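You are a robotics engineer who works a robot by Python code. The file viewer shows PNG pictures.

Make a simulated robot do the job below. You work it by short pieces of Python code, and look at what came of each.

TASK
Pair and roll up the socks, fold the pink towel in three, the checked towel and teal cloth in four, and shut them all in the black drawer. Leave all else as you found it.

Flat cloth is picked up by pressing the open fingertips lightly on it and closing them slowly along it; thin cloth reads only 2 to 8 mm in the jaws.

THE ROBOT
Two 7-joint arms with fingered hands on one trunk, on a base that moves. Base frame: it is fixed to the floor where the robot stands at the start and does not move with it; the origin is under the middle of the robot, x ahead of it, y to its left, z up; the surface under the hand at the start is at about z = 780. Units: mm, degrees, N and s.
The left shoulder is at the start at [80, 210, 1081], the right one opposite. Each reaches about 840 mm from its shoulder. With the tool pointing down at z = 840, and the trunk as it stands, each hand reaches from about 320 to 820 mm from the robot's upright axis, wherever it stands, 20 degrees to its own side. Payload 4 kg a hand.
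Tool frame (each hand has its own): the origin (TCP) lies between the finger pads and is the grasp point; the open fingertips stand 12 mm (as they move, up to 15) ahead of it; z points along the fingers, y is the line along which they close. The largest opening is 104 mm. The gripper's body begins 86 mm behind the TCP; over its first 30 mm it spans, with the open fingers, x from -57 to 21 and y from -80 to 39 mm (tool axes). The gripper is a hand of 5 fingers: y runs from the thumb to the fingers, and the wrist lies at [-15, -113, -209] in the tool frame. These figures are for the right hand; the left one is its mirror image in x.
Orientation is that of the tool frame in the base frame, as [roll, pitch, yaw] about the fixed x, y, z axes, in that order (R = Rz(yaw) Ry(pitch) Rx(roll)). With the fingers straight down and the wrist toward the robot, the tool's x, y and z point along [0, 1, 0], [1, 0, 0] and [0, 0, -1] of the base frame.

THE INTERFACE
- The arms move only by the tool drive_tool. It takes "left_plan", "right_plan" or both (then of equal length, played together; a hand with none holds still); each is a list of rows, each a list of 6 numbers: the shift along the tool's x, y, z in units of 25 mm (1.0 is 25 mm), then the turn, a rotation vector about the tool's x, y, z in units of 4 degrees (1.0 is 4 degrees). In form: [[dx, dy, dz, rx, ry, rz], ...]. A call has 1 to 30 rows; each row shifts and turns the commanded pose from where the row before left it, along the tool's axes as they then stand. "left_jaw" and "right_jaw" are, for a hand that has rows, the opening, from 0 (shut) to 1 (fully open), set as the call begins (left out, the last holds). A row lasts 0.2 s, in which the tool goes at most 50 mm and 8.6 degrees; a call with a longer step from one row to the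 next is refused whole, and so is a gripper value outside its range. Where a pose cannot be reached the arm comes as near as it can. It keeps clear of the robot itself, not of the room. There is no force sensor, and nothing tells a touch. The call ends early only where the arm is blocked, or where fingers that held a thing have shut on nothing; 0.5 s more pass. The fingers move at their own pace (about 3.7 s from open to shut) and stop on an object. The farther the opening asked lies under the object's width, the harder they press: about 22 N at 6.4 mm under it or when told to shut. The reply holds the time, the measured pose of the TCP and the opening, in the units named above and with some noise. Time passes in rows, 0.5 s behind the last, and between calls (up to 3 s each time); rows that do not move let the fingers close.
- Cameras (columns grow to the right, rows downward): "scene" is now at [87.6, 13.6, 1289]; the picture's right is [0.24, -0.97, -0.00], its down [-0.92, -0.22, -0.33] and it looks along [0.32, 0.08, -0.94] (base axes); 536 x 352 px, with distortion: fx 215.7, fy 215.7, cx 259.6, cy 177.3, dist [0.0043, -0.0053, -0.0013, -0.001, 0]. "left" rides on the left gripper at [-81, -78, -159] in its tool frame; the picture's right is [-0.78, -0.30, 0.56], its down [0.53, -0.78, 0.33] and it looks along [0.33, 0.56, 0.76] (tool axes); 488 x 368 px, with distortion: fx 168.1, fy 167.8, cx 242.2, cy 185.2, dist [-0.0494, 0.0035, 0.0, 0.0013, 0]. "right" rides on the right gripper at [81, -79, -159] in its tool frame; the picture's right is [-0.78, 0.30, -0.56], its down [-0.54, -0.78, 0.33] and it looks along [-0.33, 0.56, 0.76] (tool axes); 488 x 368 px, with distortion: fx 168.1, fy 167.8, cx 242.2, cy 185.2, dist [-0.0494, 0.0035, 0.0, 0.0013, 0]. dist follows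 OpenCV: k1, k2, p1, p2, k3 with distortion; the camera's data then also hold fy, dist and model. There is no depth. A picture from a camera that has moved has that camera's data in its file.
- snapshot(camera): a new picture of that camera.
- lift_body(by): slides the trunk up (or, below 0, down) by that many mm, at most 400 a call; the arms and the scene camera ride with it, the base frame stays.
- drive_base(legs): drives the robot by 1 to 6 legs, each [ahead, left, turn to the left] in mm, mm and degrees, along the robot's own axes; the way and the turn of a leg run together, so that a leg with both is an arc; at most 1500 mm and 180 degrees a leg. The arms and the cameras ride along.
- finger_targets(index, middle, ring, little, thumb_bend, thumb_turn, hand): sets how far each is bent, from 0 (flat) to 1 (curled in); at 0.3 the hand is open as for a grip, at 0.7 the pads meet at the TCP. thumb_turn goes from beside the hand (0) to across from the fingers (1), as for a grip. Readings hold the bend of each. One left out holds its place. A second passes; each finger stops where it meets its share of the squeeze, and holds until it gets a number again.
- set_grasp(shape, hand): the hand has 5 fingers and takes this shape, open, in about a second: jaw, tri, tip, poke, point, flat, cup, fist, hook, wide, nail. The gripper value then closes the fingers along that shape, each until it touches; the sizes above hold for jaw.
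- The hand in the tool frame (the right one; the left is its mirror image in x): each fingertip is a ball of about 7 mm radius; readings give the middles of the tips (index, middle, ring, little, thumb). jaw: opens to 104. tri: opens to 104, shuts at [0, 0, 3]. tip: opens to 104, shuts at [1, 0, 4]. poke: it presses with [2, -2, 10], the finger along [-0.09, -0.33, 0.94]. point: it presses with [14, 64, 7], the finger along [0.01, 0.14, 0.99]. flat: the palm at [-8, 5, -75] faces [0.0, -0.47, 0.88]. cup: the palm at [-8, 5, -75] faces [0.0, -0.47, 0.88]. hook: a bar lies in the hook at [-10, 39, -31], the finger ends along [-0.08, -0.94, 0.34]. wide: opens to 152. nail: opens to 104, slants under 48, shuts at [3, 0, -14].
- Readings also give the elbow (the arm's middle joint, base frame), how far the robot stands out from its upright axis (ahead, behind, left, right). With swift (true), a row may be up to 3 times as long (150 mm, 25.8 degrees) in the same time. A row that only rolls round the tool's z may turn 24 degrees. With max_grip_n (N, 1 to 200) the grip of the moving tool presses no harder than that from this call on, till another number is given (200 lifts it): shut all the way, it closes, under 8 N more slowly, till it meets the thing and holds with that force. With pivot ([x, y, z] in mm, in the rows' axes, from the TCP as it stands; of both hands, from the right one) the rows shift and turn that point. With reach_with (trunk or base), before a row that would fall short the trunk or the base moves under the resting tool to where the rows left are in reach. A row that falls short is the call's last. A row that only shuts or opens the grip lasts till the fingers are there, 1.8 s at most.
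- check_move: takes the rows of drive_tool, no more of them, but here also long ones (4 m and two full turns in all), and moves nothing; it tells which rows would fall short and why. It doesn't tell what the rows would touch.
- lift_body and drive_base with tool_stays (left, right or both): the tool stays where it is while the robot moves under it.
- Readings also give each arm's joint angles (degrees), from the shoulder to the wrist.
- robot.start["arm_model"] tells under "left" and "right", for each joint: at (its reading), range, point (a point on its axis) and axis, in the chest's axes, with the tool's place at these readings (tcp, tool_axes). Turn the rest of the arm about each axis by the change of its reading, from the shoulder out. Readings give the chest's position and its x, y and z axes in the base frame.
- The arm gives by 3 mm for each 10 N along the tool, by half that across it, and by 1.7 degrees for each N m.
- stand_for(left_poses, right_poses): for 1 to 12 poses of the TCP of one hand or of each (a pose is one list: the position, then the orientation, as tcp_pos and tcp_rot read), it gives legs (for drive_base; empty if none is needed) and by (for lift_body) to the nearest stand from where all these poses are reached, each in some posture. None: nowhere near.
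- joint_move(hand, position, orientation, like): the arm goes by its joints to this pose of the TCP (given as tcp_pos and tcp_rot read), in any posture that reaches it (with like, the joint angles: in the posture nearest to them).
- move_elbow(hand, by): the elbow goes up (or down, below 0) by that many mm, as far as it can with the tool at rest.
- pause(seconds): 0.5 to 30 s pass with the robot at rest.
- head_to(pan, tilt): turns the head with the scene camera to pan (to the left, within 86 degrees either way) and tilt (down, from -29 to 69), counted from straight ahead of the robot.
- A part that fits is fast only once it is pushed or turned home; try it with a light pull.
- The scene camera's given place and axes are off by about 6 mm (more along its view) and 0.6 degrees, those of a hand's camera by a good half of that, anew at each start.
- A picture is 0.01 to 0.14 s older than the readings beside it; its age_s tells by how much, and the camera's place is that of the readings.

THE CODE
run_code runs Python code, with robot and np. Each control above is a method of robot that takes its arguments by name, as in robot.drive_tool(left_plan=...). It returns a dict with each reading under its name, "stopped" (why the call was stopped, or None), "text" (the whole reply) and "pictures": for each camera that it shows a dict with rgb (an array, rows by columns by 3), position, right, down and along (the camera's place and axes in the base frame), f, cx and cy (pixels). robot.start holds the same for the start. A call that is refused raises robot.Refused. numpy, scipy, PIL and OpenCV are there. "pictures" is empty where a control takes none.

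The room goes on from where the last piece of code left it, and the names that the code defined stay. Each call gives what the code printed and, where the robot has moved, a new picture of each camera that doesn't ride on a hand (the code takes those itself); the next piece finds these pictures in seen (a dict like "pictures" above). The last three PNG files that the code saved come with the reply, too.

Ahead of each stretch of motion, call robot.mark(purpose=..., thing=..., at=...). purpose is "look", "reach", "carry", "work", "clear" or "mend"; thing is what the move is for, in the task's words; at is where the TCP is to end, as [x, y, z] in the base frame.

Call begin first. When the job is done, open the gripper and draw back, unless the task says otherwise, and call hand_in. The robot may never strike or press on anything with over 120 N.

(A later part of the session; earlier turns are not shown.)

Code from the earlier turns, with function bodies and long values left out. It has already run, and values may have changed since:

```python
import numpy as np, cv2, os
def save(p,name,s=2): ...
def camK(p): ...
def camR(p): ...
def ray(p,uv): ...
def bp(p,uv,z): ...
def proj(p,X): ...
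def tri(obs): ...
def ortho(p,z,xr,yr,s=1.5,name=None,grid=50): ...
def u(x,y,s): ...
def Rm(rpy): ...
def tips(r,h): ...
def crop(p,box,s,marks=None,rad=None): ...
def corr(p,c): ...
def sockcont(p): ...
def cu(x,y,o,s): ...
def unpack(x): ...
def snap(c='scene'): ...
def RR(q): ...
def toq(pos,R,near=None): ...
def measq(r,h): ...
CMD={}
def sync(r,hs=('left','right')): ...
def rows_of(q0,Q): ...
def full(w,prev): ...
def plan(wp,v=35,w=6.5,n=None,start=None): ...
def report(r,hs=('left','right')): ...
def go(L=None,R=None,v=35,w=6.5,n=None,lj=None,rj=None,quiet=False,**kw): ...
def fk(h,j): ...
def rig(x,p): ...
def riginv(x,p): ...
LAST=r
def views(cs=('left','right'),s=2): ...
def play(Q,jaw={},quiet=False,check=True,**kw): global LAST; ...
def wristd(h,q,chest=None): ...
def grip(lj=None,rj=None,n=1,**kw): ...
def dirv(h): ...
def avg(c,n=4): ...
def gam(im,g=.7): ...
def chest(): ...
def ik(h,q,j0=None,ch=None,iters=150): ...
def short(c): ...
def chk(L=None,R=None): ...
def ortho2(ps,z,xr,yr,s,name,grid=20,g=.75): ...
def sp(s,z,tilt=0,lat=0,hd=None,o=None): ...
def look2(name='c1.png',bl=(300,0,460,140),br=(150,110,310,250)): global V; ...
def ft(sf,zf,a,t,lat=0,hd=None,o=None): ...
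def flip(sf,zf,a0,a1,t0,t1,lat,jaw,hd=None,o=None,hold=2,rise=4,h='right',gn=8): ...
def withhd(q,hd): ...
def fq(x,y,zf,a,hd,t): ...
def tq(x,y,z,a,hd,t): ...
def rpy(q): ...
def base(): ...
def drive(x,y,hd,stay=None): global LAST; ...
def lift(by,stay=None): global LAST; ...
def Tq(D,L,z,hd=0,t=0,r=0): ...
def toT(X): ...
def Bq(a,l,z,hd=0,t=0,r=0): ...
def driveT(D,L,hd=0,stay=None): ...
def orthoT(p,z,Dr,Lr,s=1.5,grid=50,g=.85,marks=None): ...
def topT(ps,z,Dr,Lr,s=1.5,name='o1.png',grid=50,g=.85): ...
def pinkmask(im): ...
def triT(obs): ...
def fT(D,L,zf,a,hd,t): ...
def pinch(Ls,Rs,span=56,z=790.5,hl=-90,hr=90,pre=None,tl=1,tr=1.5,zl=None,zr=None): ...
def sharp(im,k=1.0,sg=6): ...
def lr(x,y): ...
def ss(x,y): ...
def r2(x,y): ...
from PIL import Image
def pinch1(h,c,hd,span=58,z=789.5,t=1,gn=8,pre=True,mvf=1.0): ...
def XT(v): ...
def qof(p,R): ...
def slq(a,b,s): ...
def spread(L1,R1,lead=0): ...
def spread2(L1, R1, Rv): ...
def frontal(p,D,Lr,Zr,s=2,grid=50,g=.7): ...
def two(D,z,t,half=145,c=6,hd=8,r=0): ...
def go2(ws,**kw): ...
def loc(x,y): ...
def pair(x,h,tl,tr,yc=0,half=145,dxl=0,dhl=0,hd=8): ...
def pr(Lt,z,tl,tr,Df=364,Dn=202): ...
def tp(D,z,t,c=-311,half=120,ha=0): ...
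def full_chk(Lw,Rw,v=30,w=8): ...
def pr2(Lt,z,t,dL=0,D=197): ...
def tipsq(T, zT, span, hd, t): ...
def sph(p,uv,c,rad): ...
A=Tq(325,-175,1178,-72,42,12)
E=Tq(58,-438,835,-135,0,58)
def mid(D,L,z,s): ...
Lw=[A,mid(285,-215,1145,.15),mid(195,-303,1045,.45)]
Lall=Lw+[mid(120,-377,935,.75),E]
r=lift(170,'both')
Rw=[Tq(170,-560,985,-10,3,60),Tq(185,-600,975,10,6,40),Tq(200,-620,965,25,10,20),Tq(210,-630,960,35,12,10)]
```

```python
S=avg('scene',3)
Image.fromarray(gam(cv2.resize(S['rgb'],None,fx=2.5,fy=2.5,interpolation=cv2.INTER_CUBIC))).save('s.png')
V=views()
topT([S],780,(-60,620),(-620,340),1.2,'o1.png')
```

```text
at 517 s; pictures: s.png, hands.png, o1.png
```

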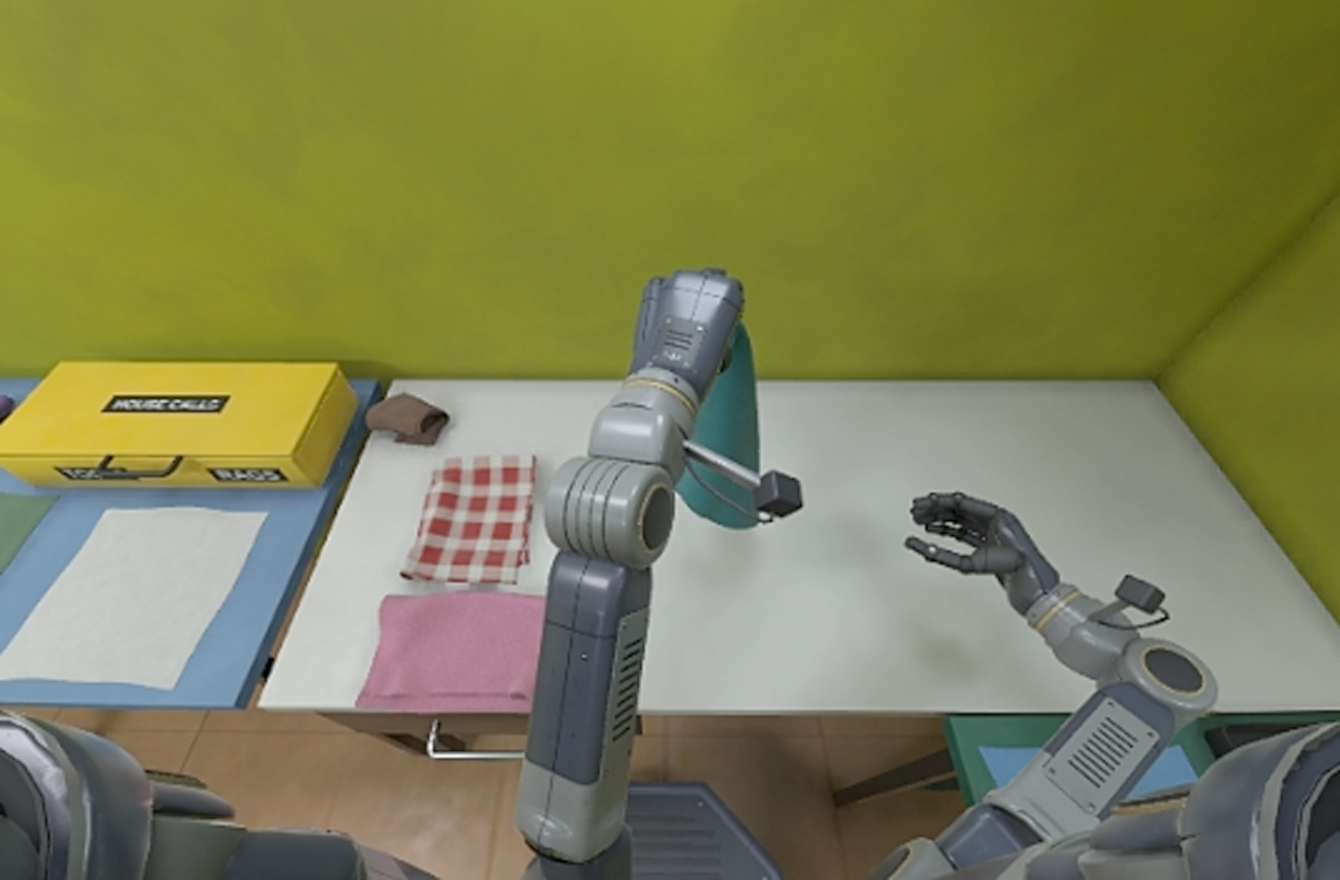

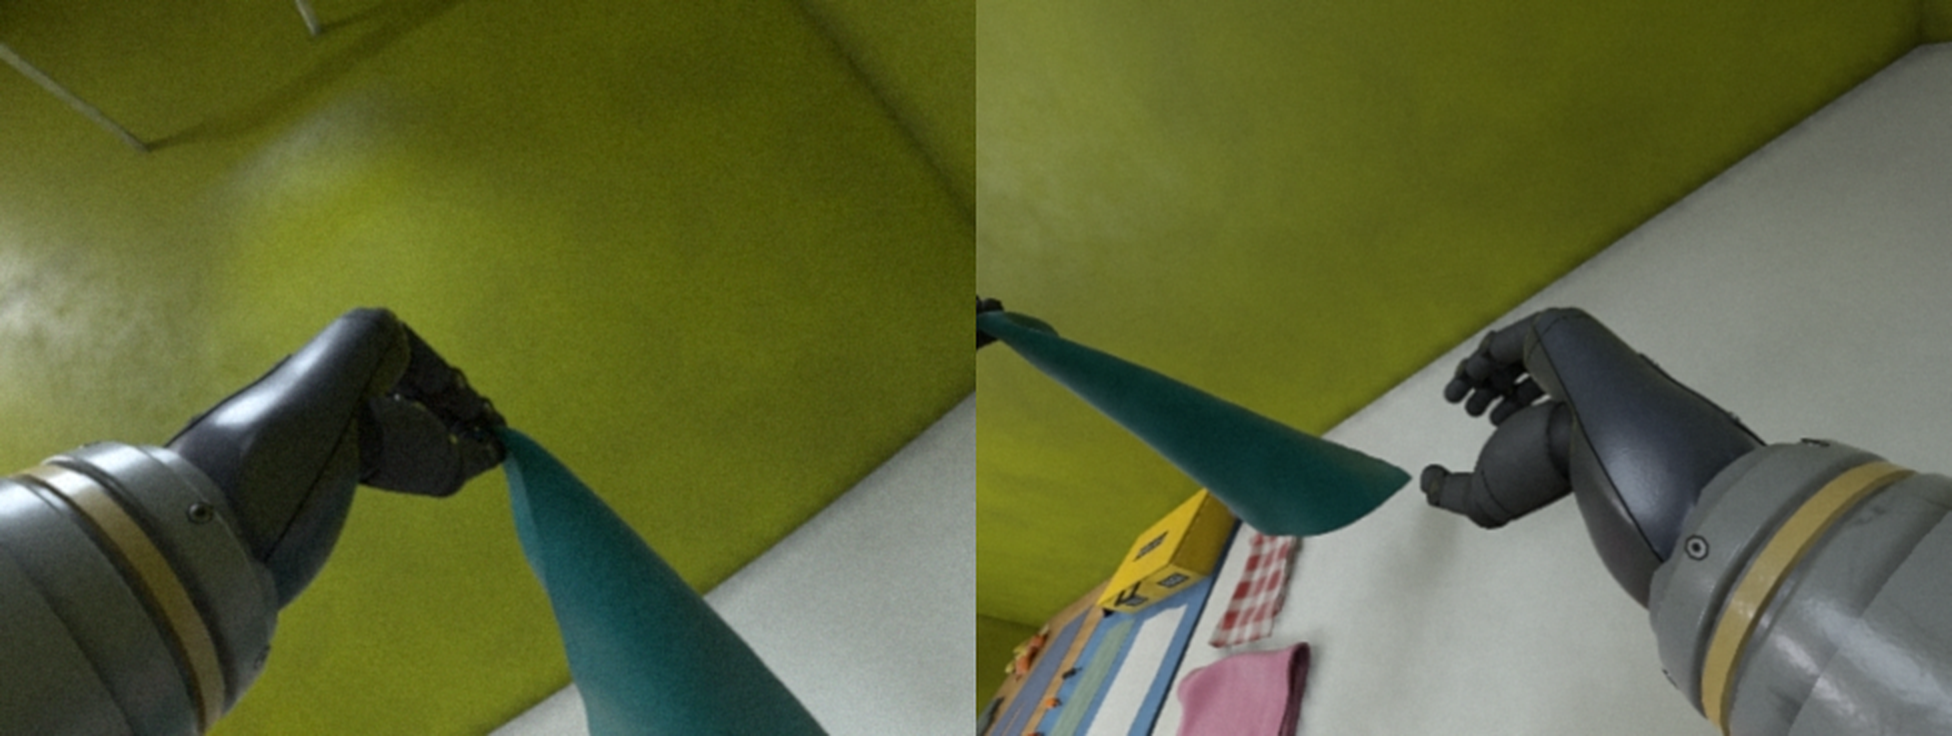

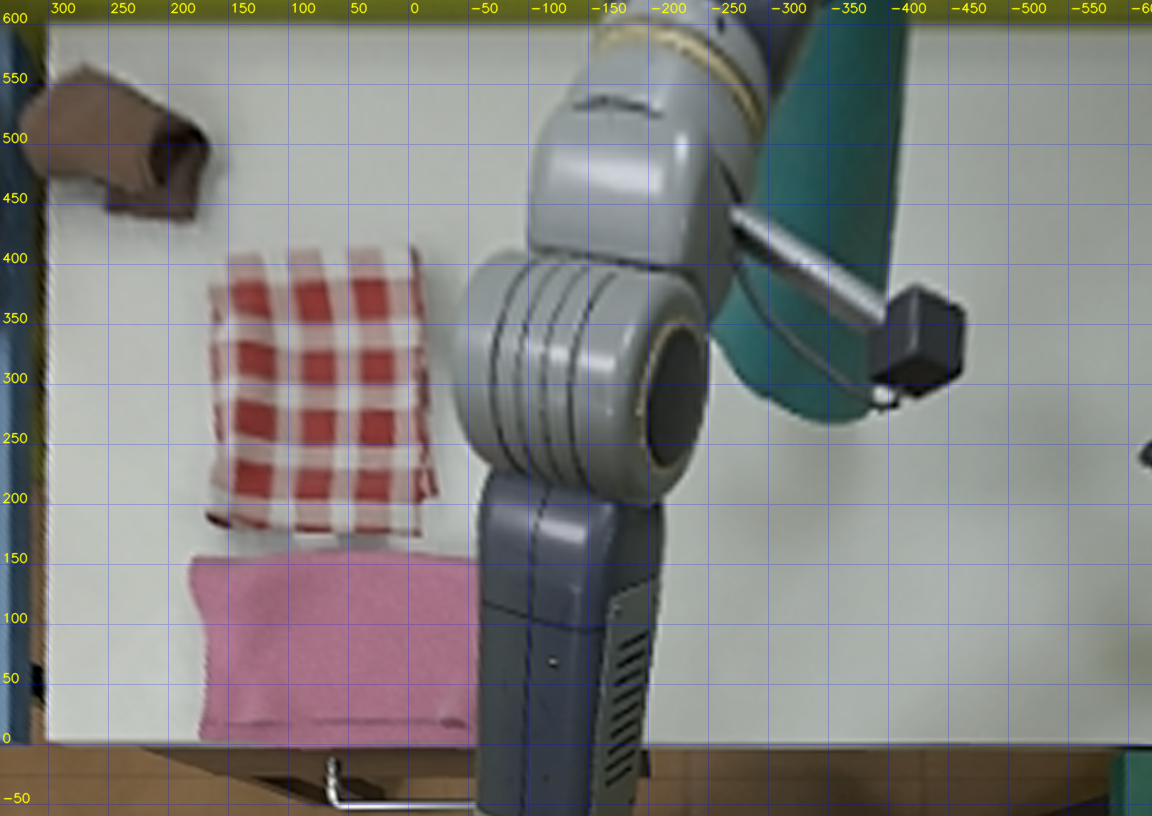

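```python
robot.mark(purpose="mend",thing="teal cloth",at=[float(x) for x in E[:3]])
Lw=[Tq(225,-200,1205,-30,70),A]
R2=[Rw[0],Rw[1]]
if full_chk(Lw,R2,22,5):
    go(L=Lw,R=R2,v=22,w=5)
S=avg('scene',2)
Image.fromarray(gam(cv2.resize(S['rgb'],None,fx=2.5,fy=2.5,interpolation=cv2.INTER_CUBIC))).save('s.png')
V=views()
print(LAST['left_fingertips'])
```

```text
13 every row is in reach
left t 520.7 q [637.0, -130.3, 1178.1, -64.2, 42.0, 11.7] err [-0.1, 0.8, 0.1, 0.3, -0.0, -0.3] w 0.0 elb [280.0, 201.0, 1388.0]
right t 520.7 q [554.9, -571.0, 975.5, 17.6, 6.1, 39.9] err [1.2, -0.3, 0.5, 0.1, 0.1, -0.1] w 37.3 elb [220.0, -597.0, 1056.0]
[[-7.0, 2.0, 3.9], [11.7, 0.9, 3.7], [27.1, -0.7, 0.6], [43.7, 2.5, -11.8], [0.0, -10.2, 3.3]]
at 523 s; pictures: scene, s.png, hands.png
```

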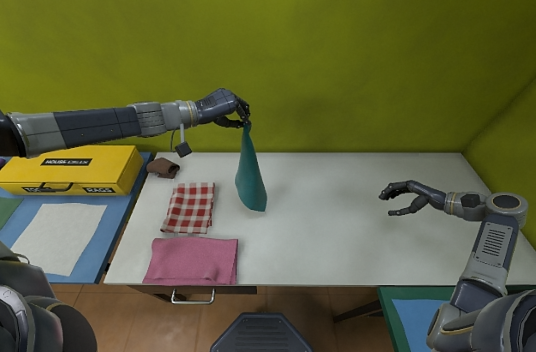

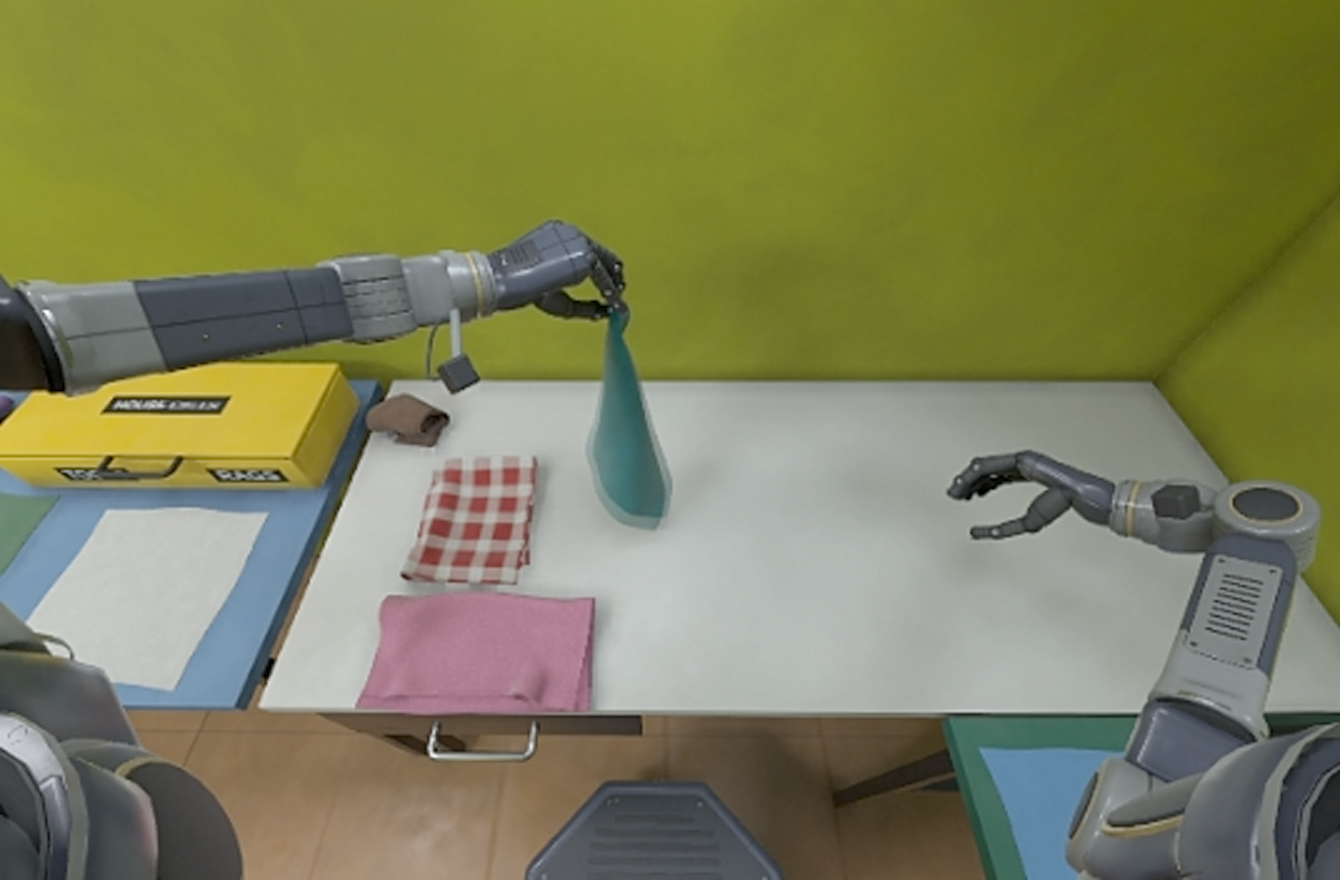

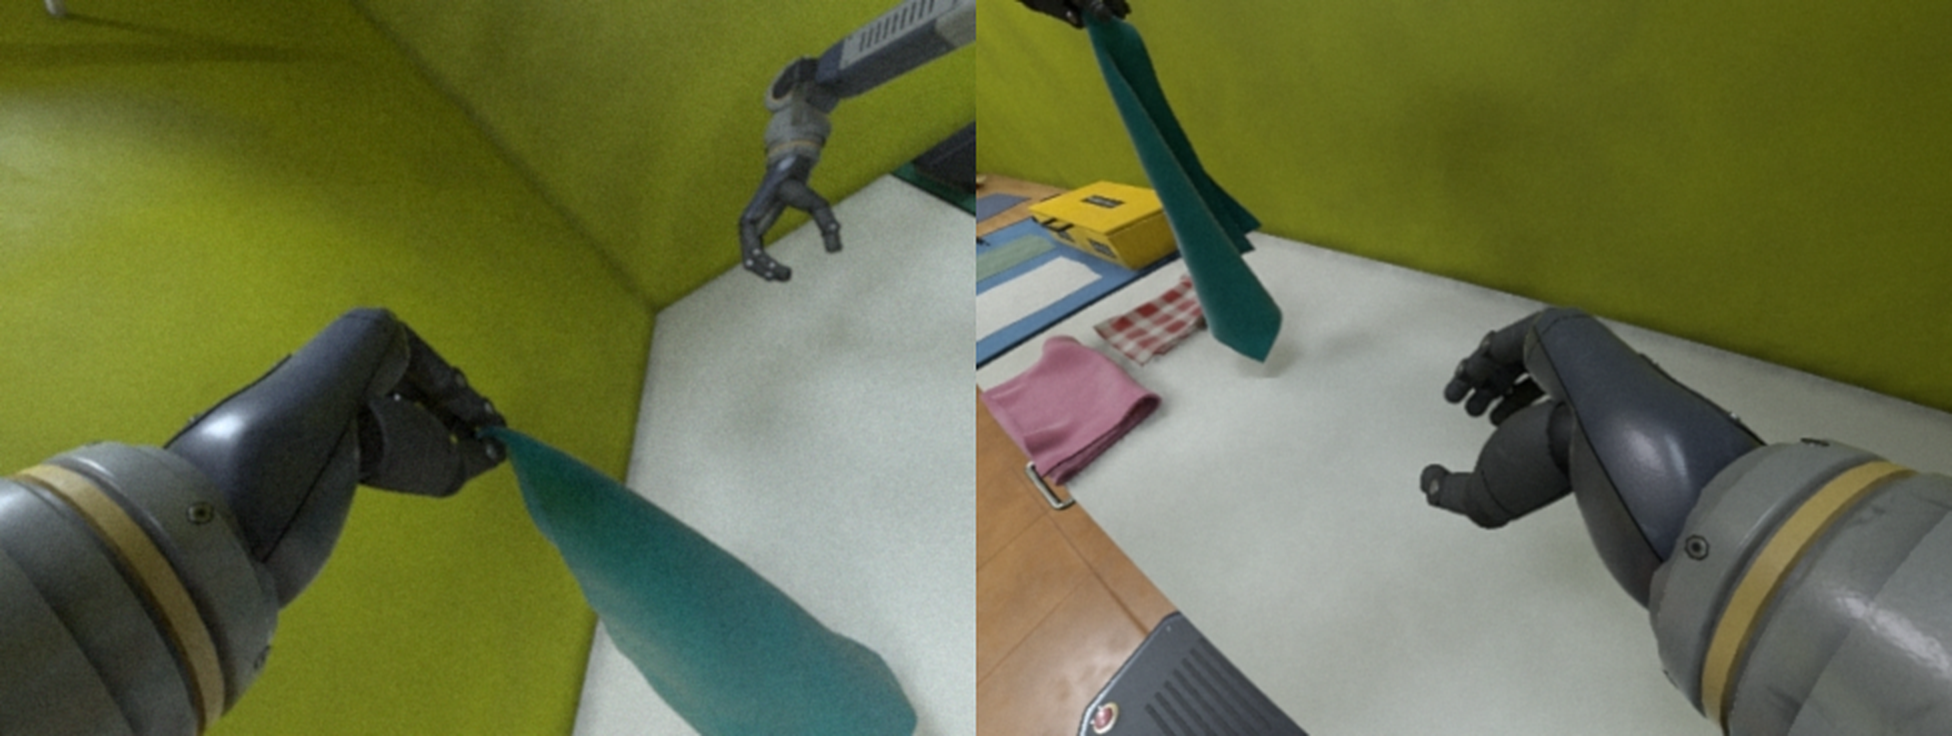

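```python
S=snap('scene'); Rr=snap('right'); Ll=snap('left')
Image.fromarray(gam(np.hstack([crop(S,(200,100,310,230),6),crop(Rr,(40,0,170,195),4)]),.6)).save('c1.png')
print(Rr['position'],toT(Rr['position']), toT(S['position']),S['position'])
```

```text
[ 477.22640045 -638.20388665 1138.77741946] [ 100.33943973 -656.92086068] [-154.61199192 -215.115081  ] [ 166.78888751 -233.45565624 1546.64292312]
at 527 s; pictures: c1.png
```

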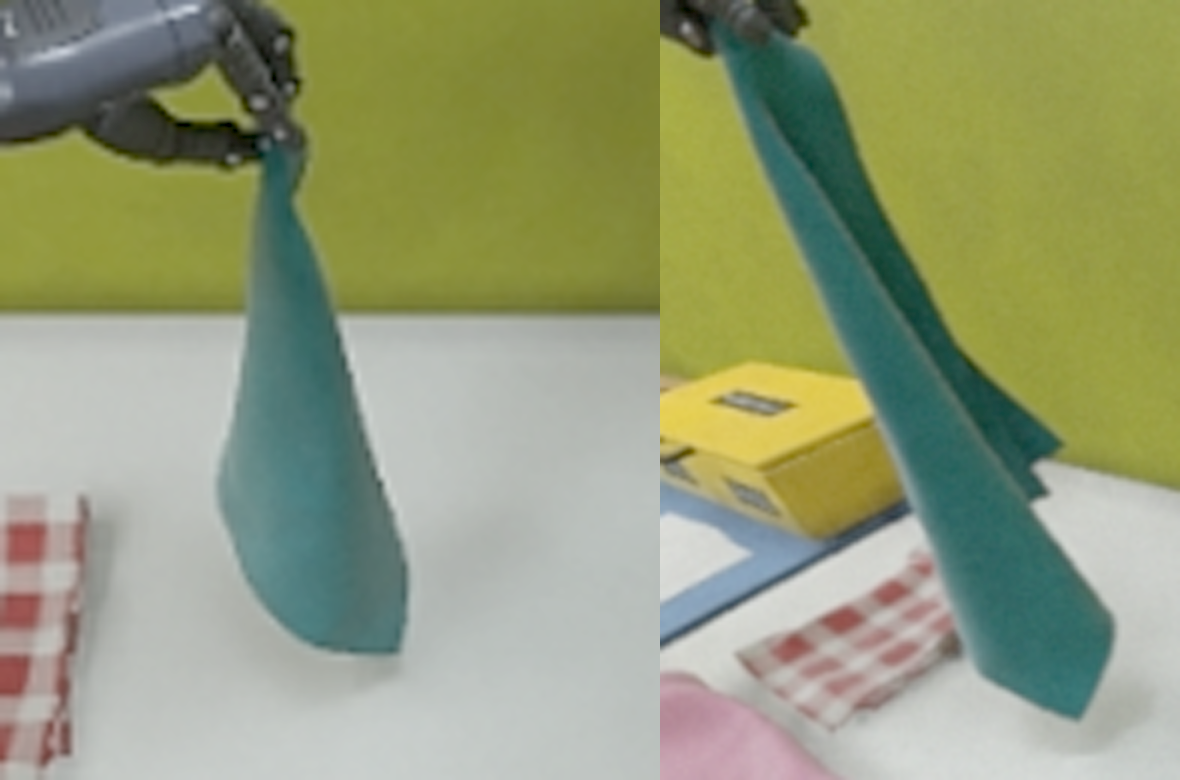

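```python
Ra=avg('right',5); Sa=avg('scene',4); La=avg('left',4)
Image.fromarray(gam(np.hstack([crop(Ra,(90,70,160,190),8),crop(La,(230,190,488,368),4)[:712].repeat(1,0) if False else cv2.resize(crop(La,(230,190,488,368),4),(1392,960))]),.55)).save('c1.png')
print(triT([(Sa,(266.5,208.5)),(Ra,(145,179.5))]))
```

```text
(array([ 264.4, -236.8,  809.5]), array([0. , 0.1]))
at 528 s; pictures: c1.png
```

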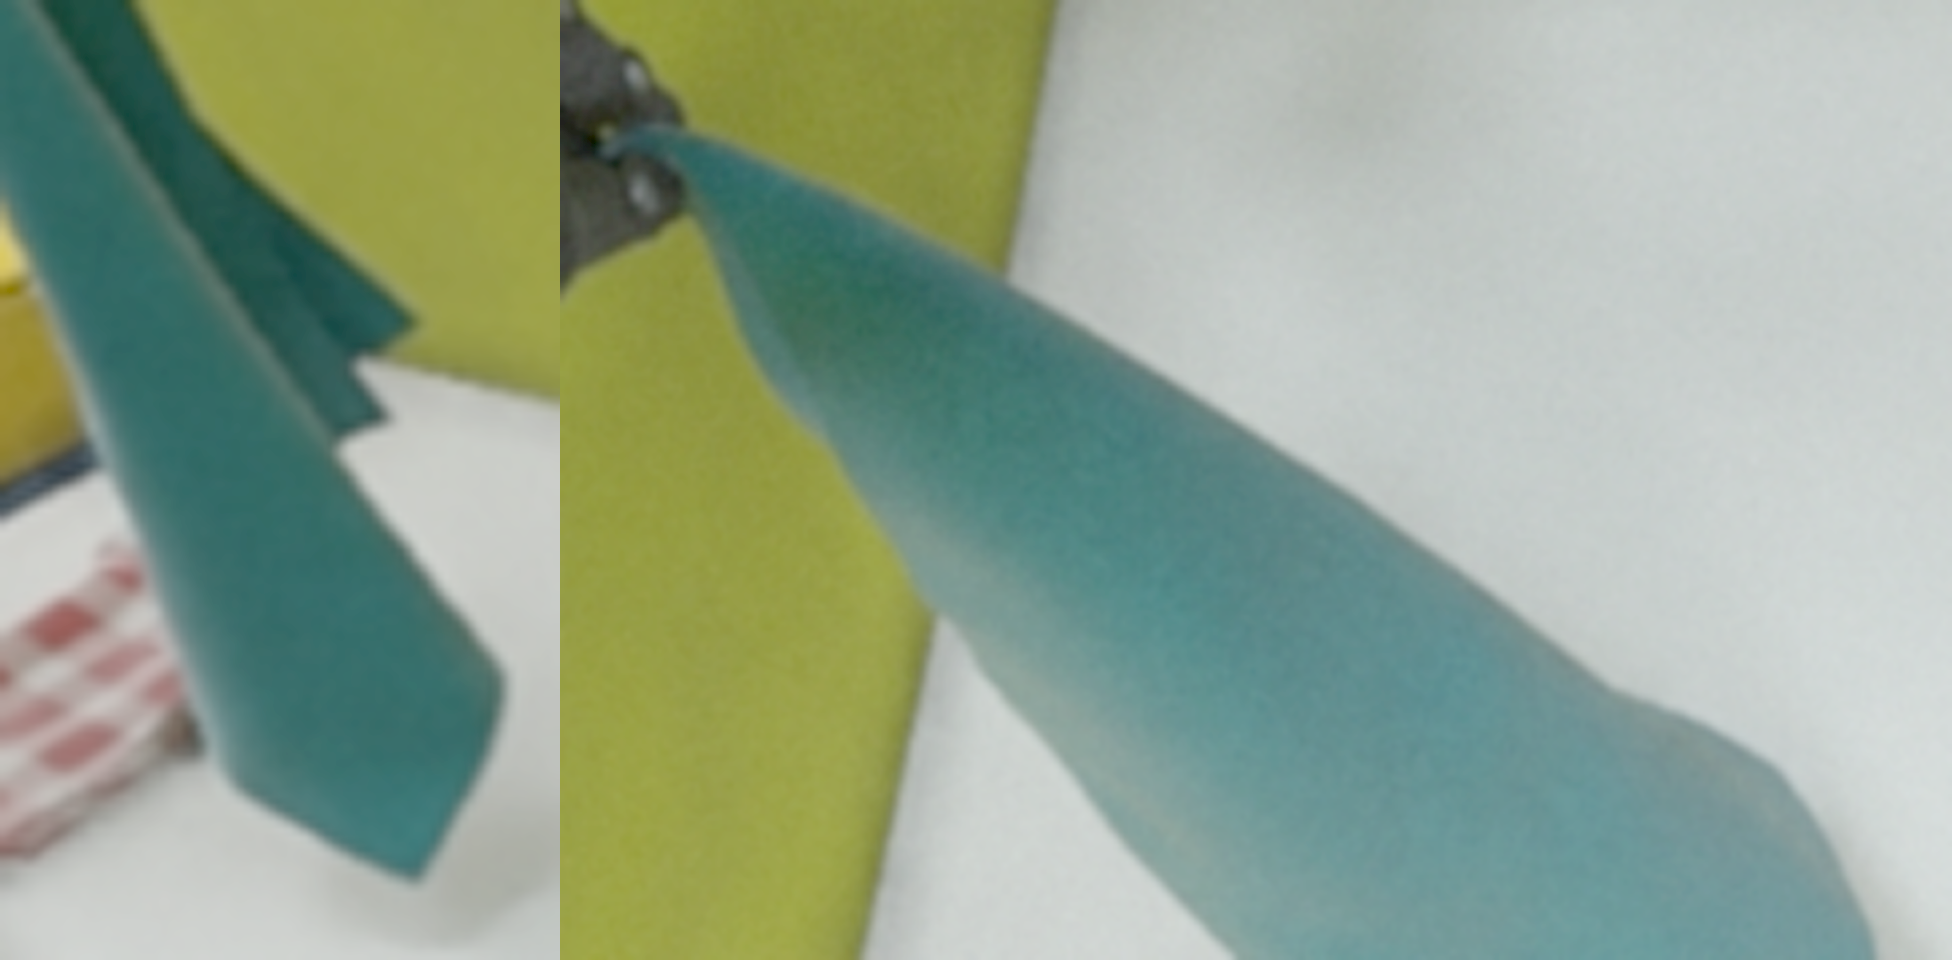

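```python
c0=CMD['left'][:3]
for uv in [cu(416,322,(90,70),8),cu(388,419,(90,70),8)]:
    v=ray(Ra,uv)[0]; o=Ra['position']
    print('uv',uv)
    for d in range(500,800,30):
        X=o+d*v; print('  ',np.r_[toT(X),X[2]].round(), 'dist',round(np.linalg.norm(X-c0)), 'scene',proj(Sa,X)[0].round(), 'left',proj(La,X)[0].round())
Image.fromarray(gam(crop(Sa,(220,110,290,220),9),.55)).save('c1.png')
```

```text
uv [141.5625 109.8125]
   [ 343. -248.  984.] dist 209 scene [270. 164.] left [338. 262.]
   [ 357. -224.  974.] dist 212 scene [263. 162.] left [332. 280.]
   [ 372. -199.  965.] dist 220 scene [257. 161.] left [326. 297.]
   [ 386. -175.  956.] dist 231 scene [250. 160.] left [319. 315.]
   [ 401. -150.  946.] dist 245 scene [244. 159.] left [313. 333.]
   [ 416. -125.  937.] dist 262 scene [238. 157.] left [306. 351.]
   [ 430. -101.  928.] dist 281 scene [232. 156.] left [299. 370.]
   [445. -76. 918.] dist 302 scene [226. 155.] left [292. 388.]
   [459. -52. 909.] dist 325 scene [221. 154.] left [285. 406.]
   [474. -27. 900.] dist 348 scene [216. 153.] left [278. 425.]
uv [138.0625 121.9375]
   [ 322. -245.  962.] dist 228 scene [270. 172.] left [358. 270.]
   [ 335. -221.  951.] dist 232 scene [263. 171.] left [353. 289.]
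   [ 349. -196.  940.] dist 240 scene [256. 170.] left [348. 308.]
   [ 362. -171.  930.] dist 251 scene [249. 169.] left [343. 328.]
   [ 375. -147.  919.] dist 265 scene [243. 168.] left [338. 348.]
   [ 389. -122.  908.] dist 282 scene [237. 168.] left [332. 368.]
   [402. -97. 898.] dist 301 scene [231. 167.] left [326. 388.]
   [415. -72. 887.] dist 321 scene [226. 166.] left [320. 409.]
   [429. -48. 876.] dist 343 scene [220. 165.] left [314. 429.]
   [442. -23. 866.] dist 366 scene [215. 165.] left [308. 450.]
at 528 s; pictures: c1.png
```

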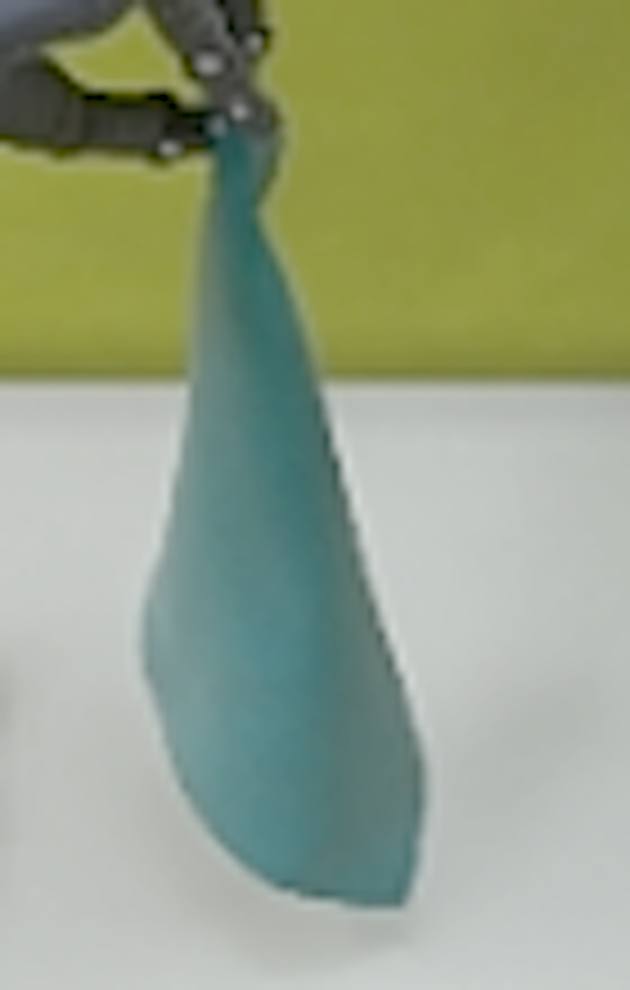

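```python
P0=np.array([402,-108.])
def lay(s,z,k): 
    p=P0+s*dirv(-135); return mid(p[0],p[1],z,k)
Lw=[lay(0,1168,0),lay(30,1143,.03),lay(70,1122,.1),lay(140,1075,.27),lay(200,1035,.42)]
Lrest=[lay(320,960,.68),lay(420,885,.88),lay(480,835,1)]
ok=full_chk(Lw+Lrest,[Rw[1]]*8,22,5)
if ok:
    go(L=Lw,v=[18,12,14,16,16],w=5)
S=snap('scene'); V=views()
Image.fromarray(gam(crop(S,(180,100,340,250),6),.6)).save('c1.png')
print(LAST['left_fingertips'])
```

```text
32 every row is in reach
left t 532.9 q [582.6, -213.9, 1035.9, -98.2, 30.3, 39.5] err [-0.3, -0.6, 0.9, 0.1, 0.2, -0.2] w 0.0 elb [312.0, 184.0, 1272.0]
[[-7.0, 2.0, 3.9], [11.7, 0.9, 3.7], [27.1, -0.7, 0.6], [43.7, 2.5, -11.8], [0.0, -10.2, 3.3]]
at 534 s; pictures: scene, hands.png, c1.png
```

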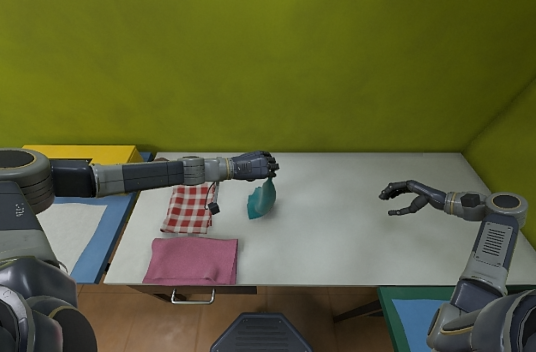

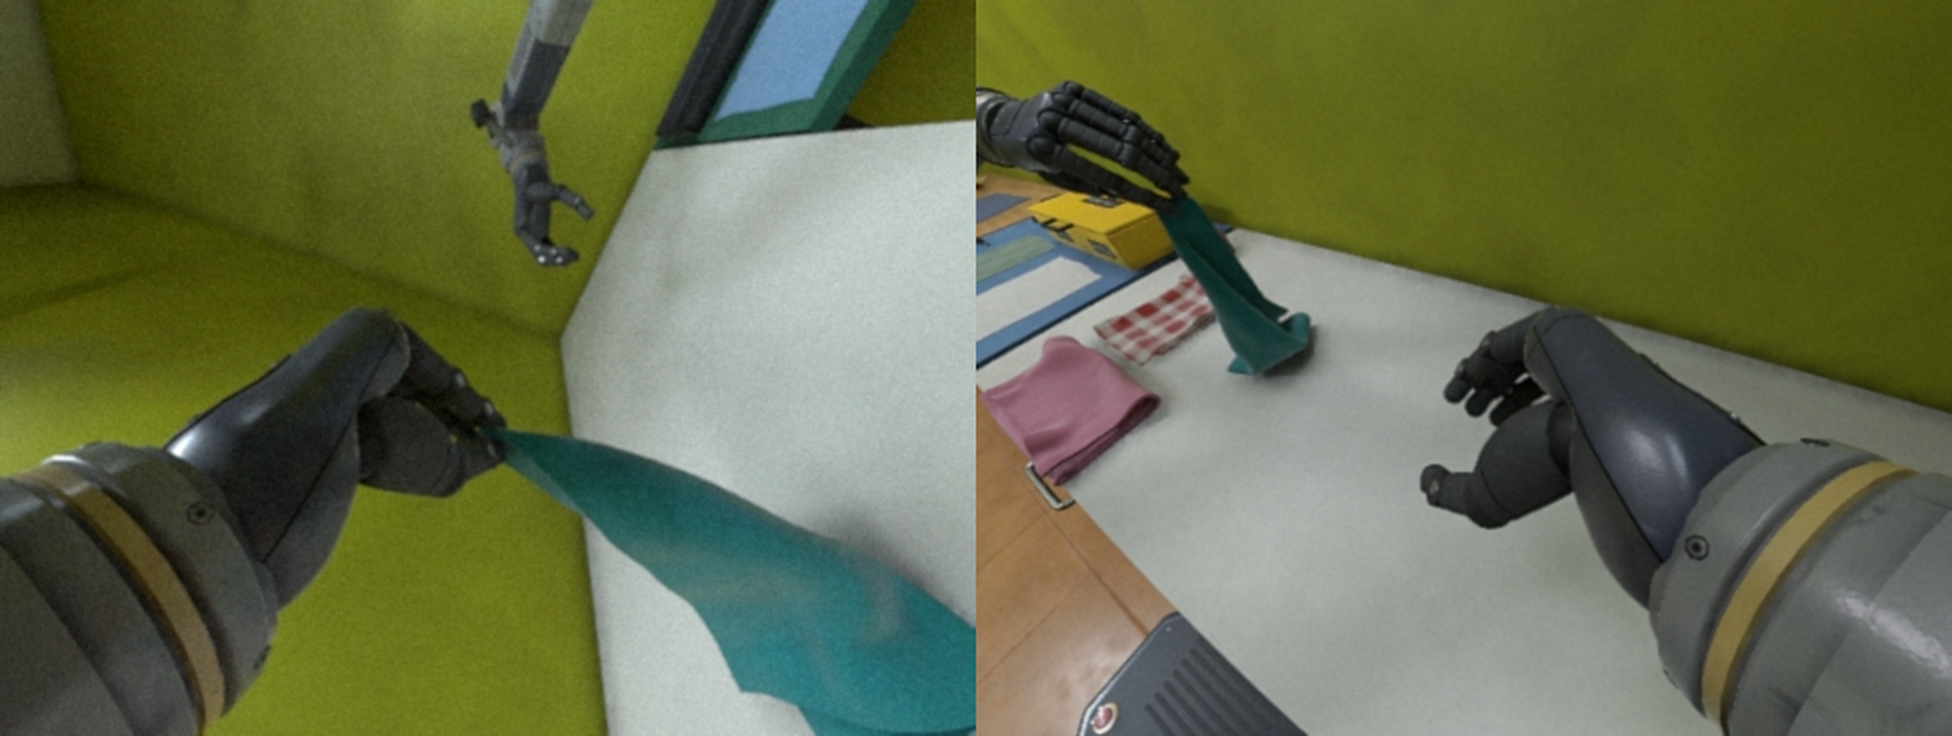

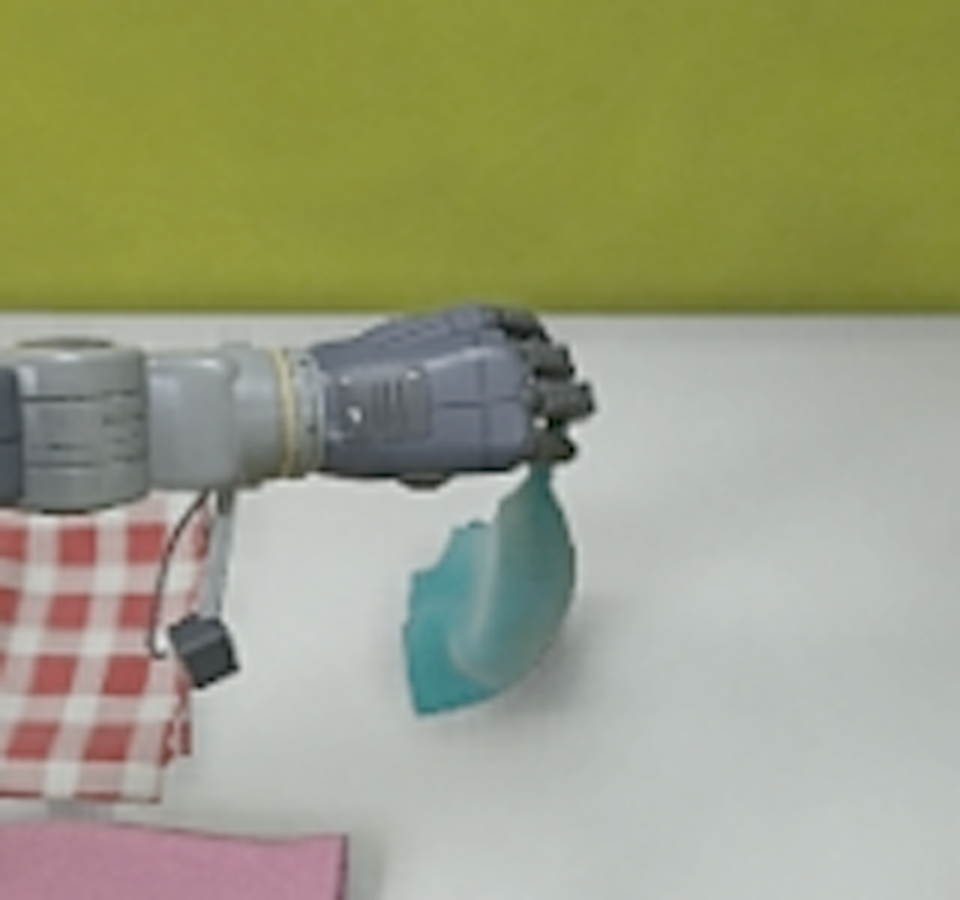

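```python
Ra=avg('right',6); Sa=avg('scene',5); La=avg('left',4)
Image.fromarray(gam(np.hstack([crop(Ra,(90,90,190,200),8),crop(Sa,(235,170,290,225),16)]),.5)).save('c1.png')
Image.fromarray(gam(crop(La,(230,190,488,368),5),.55)).save('c2.png')
```

```text
at 534 s; pictures: c1.png, c2.png
```

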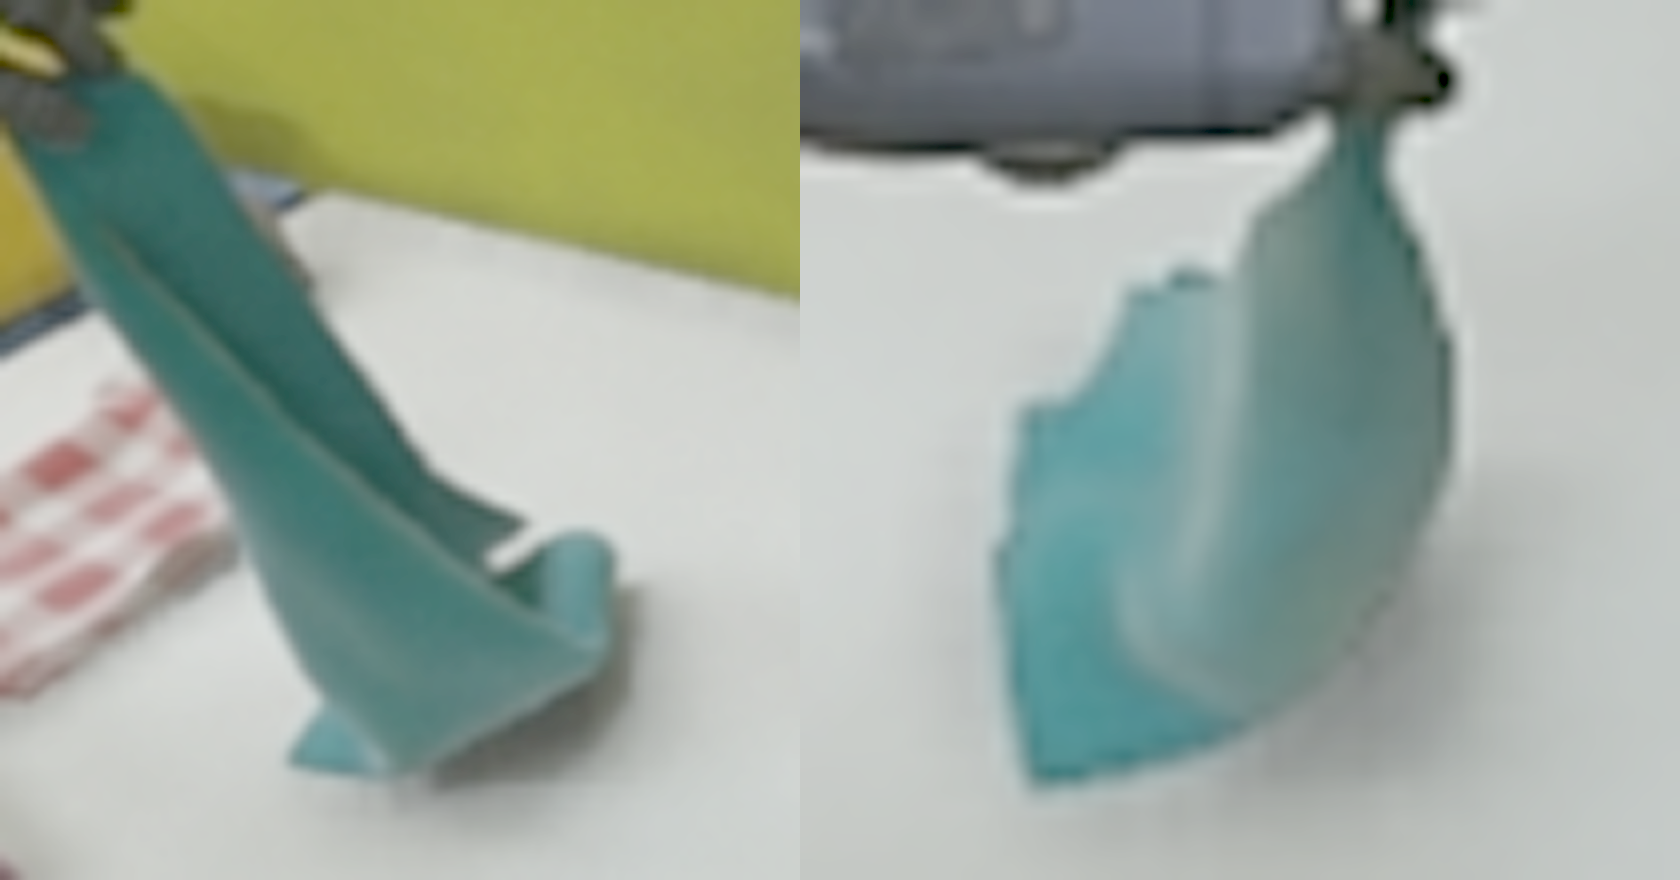

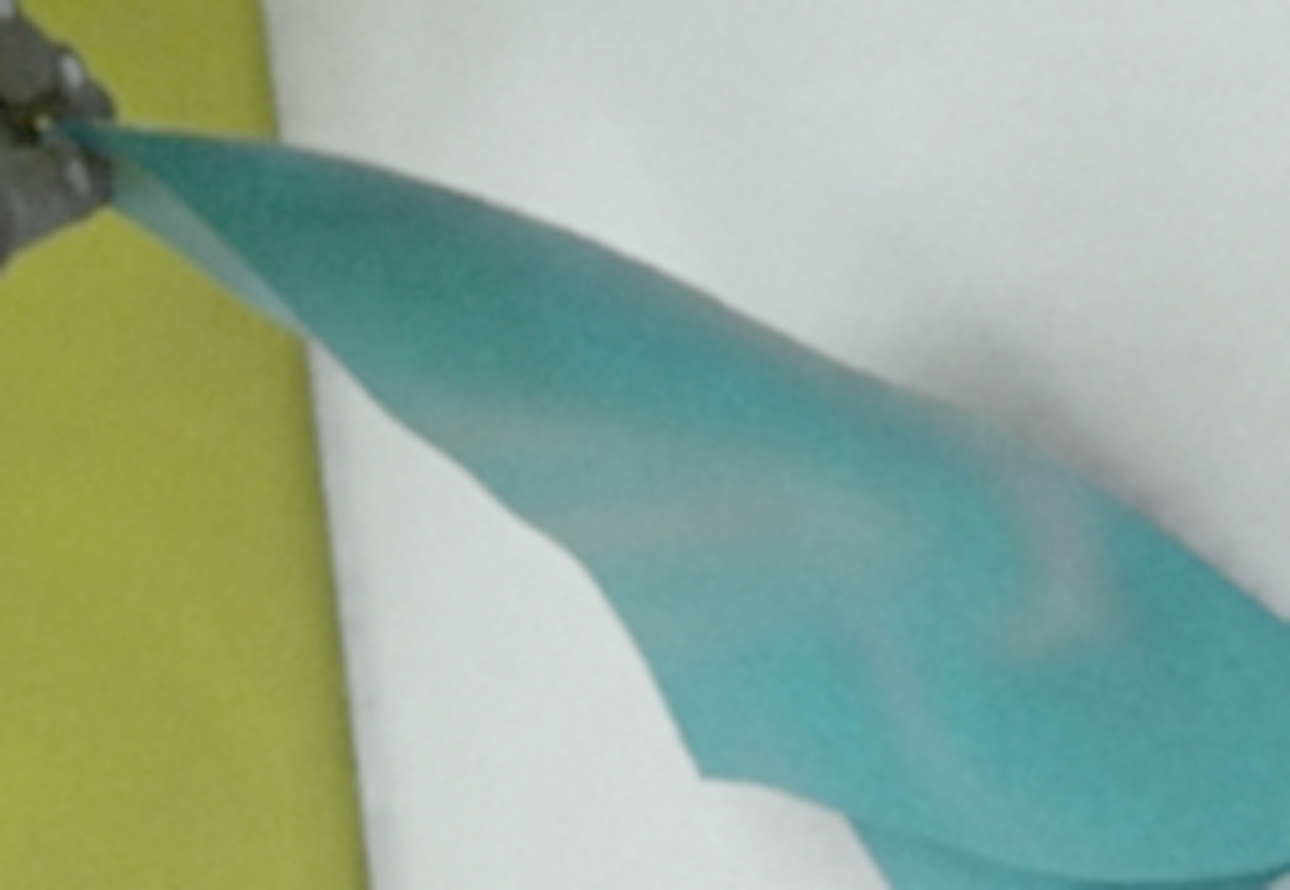

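```python
sc=lambda x,y: cu(x-800,y,(235,170),16); rc=lambda x,y: cu(x,y,(90,90),8); lc=lambda x,y: cu(x,y,(230,190),5)
print('B',triT([(Sa,sc(1035,785)),(Ra,rc(290,762))]))
print('S1',triT([(Sa,sc(1025,410)),(La,lc(700,775))]))
for s in [(1130,295),(1185,272),(1025,410),(1000,550)]:
    print(s,'r530',triT([(Sa,sc(*s)),(Ra,rc(530,522))]),'r580',triT([(Sa,sc(*s)),(Ra,rc(580,532))]),'l590',triT([(Sa,sc(*s)),(La,lc(585,565))]))
print(sph(Ra,rc(530,522),CMD['left'][:3],255))
am=robot.start['arm_model']['left']; print([(j['range']) for j in am['joints']] if 'joints' in am else am)
print(LAST['left_joints'] if 'left_joints' in LAST else LAST.keys())
```

```text
B (array([ 232.9, -169.8,  786.6]), array([0.1, 0.1]))
S1 (array([ 273. , -167.8,  900.8]), array([1.8, 7.6]))
(1130, 295) r530 (array([ 354.7, -191.6,  821.4]), array([0.3, 0.4])) r580 (array([ 371.5, -191.1,  801.6]), array([0.8, 1. ])) l590 (array([ 284. , -196.3,  913.2]), array([1.2, 4.5]))
(1185, 272) r530 (array([ 349.9, -205.6,  832.7]), array([0.5, 0.7])) r580 (array([ 366.1, -205.5,  813.8]), array([0., 0.])) l590 (array([ 304. , -208.3,  893.8]), array([1.2, 4. ]))
(1025, 410) r530 (array([ 355.1, -165. ,  795.8]), array([4.1, 5. ])) r580 (array([ 372.4, -164. ,  774.8]), array([4.7, 5.6])) l590 (array([ 236.6, -173.6,  950.6]), array([0.7, 3.4]))
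(1000, 550) r530 (array([ 339.1, -161.9,  787.2]), array([ 8.5, 10.4])) r580 (array([ 355.4, -161.3,  766.6]), array([ 9.1, 11. ])) l590 (array([ 204.9, -165.2,  967.6]), array([ 4.4, 24.8]))
[array([ 190., -494., 1028.]), array([ 363., -178.,  813.])]
{'at': [8.82, 34.39, -3.3, 102.49, 5.18, -99.81, -2.85], 'range': [[-107.0, 107.0], [-66.0, 124.0], [-147.0, 147.0], [2.0, 147.0], [-164.0, 164.0], [-115.0, 115.0], [-172.0, 172.0]], 'point': [[76.9, 209.7, 70.4], [77.1, 209.7, 0.4], [127.6, 217.5, -73.8], [228.8, 234.4, -258.1], [279.7, 237.1, -174.3], [418.6, 247.0, -25.2], [460.9, 247.1, -80.9]], 'axis': [[-0.0027, -0.0003, 1.0], [0.1533, -0.9882, 0.0001], [-0.5604, -0.0868, 0.8237], [0.1062, -0.9938, -0.0325], [-0.6808, -0.0489, -0.7308], [0.0403, -0.9988, 0.0292], [-0.6046, -0.0011, 0.7965]], 'slides': [False, False, False, False, False, False, False], 'tcp': [532.8, 232.3, -234.0], 'tool_axes': [[-0.0008, 1.0, 0.0008], [1.0, 0.0008, 0.0035], [0.0035, 0.0008, -1.0]]}
dict_keys(['stopped', 'text', 't', 'left_tcp_pos', 'left_tcp_rot', 'left_width', 'left_shape', 'left_bend', 'left_fingertips', 'left_joint angles', 'left_elbow', 'right_tcp_pos', 'right_tcp_rot', 'right_width', 'right_shape', 'right_bend', 'right_fingertips', 'right_joint angles', 'right_elbow', "left joints allow a turn about the tool's z of", 'trunk travel left (down, up)', 'robot x, y, heading', 'stands out', 'chest position', 'chest axes', 'head pan, tilt', 'pictures'])
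at 534 s; pictures: none, as the robot has not moved
```

```python
Lw=[mid(185,-285,1000,.55),mid(105,-310,940,.75),mid(35,-330,865,.95)]
robot.mark(purpose="mend",thing="teal cloth",at=[float(x) for x in Lw[-1][:3]])
if full_chk(Lw,[Rw[1]]*3,22,5):
    go(L=Lw,v=24,w=5)
Ra=avg('right',4); Sa=avg('scene',4); La=avg('left',3)
Image.fromarray(gam(crop(Sa,(200,150,340,290),7),.55)).save('c1.png')
Image.fromarray(gam(np.hstack([crop(Ra,(40,90,240,290),4),cv2.resize(La['rgb'],(1061,800))]),.55)).save('c2.png')
print(LAST['left_fingertips'])
```

```text
14 every row is in reach
left t 536.8 q [368.9, -323.9, 866.5, -125.5, 3.2, 57.0] err [-0.9, -1.3, 1.5, -0.1, 0.3, -0.1] w 0.0 elb [243.0, 141.0, 1107.0]
[[-7.0, 2.0, 3.9], [11.7, 0.9, 3.7], [27.1, -0.7, 0.6], [43.7, 2.5, -11.8], [0.0, -10.2, 3.3]]
at 537 s; pictures: scene, c1.png, c2.png
```

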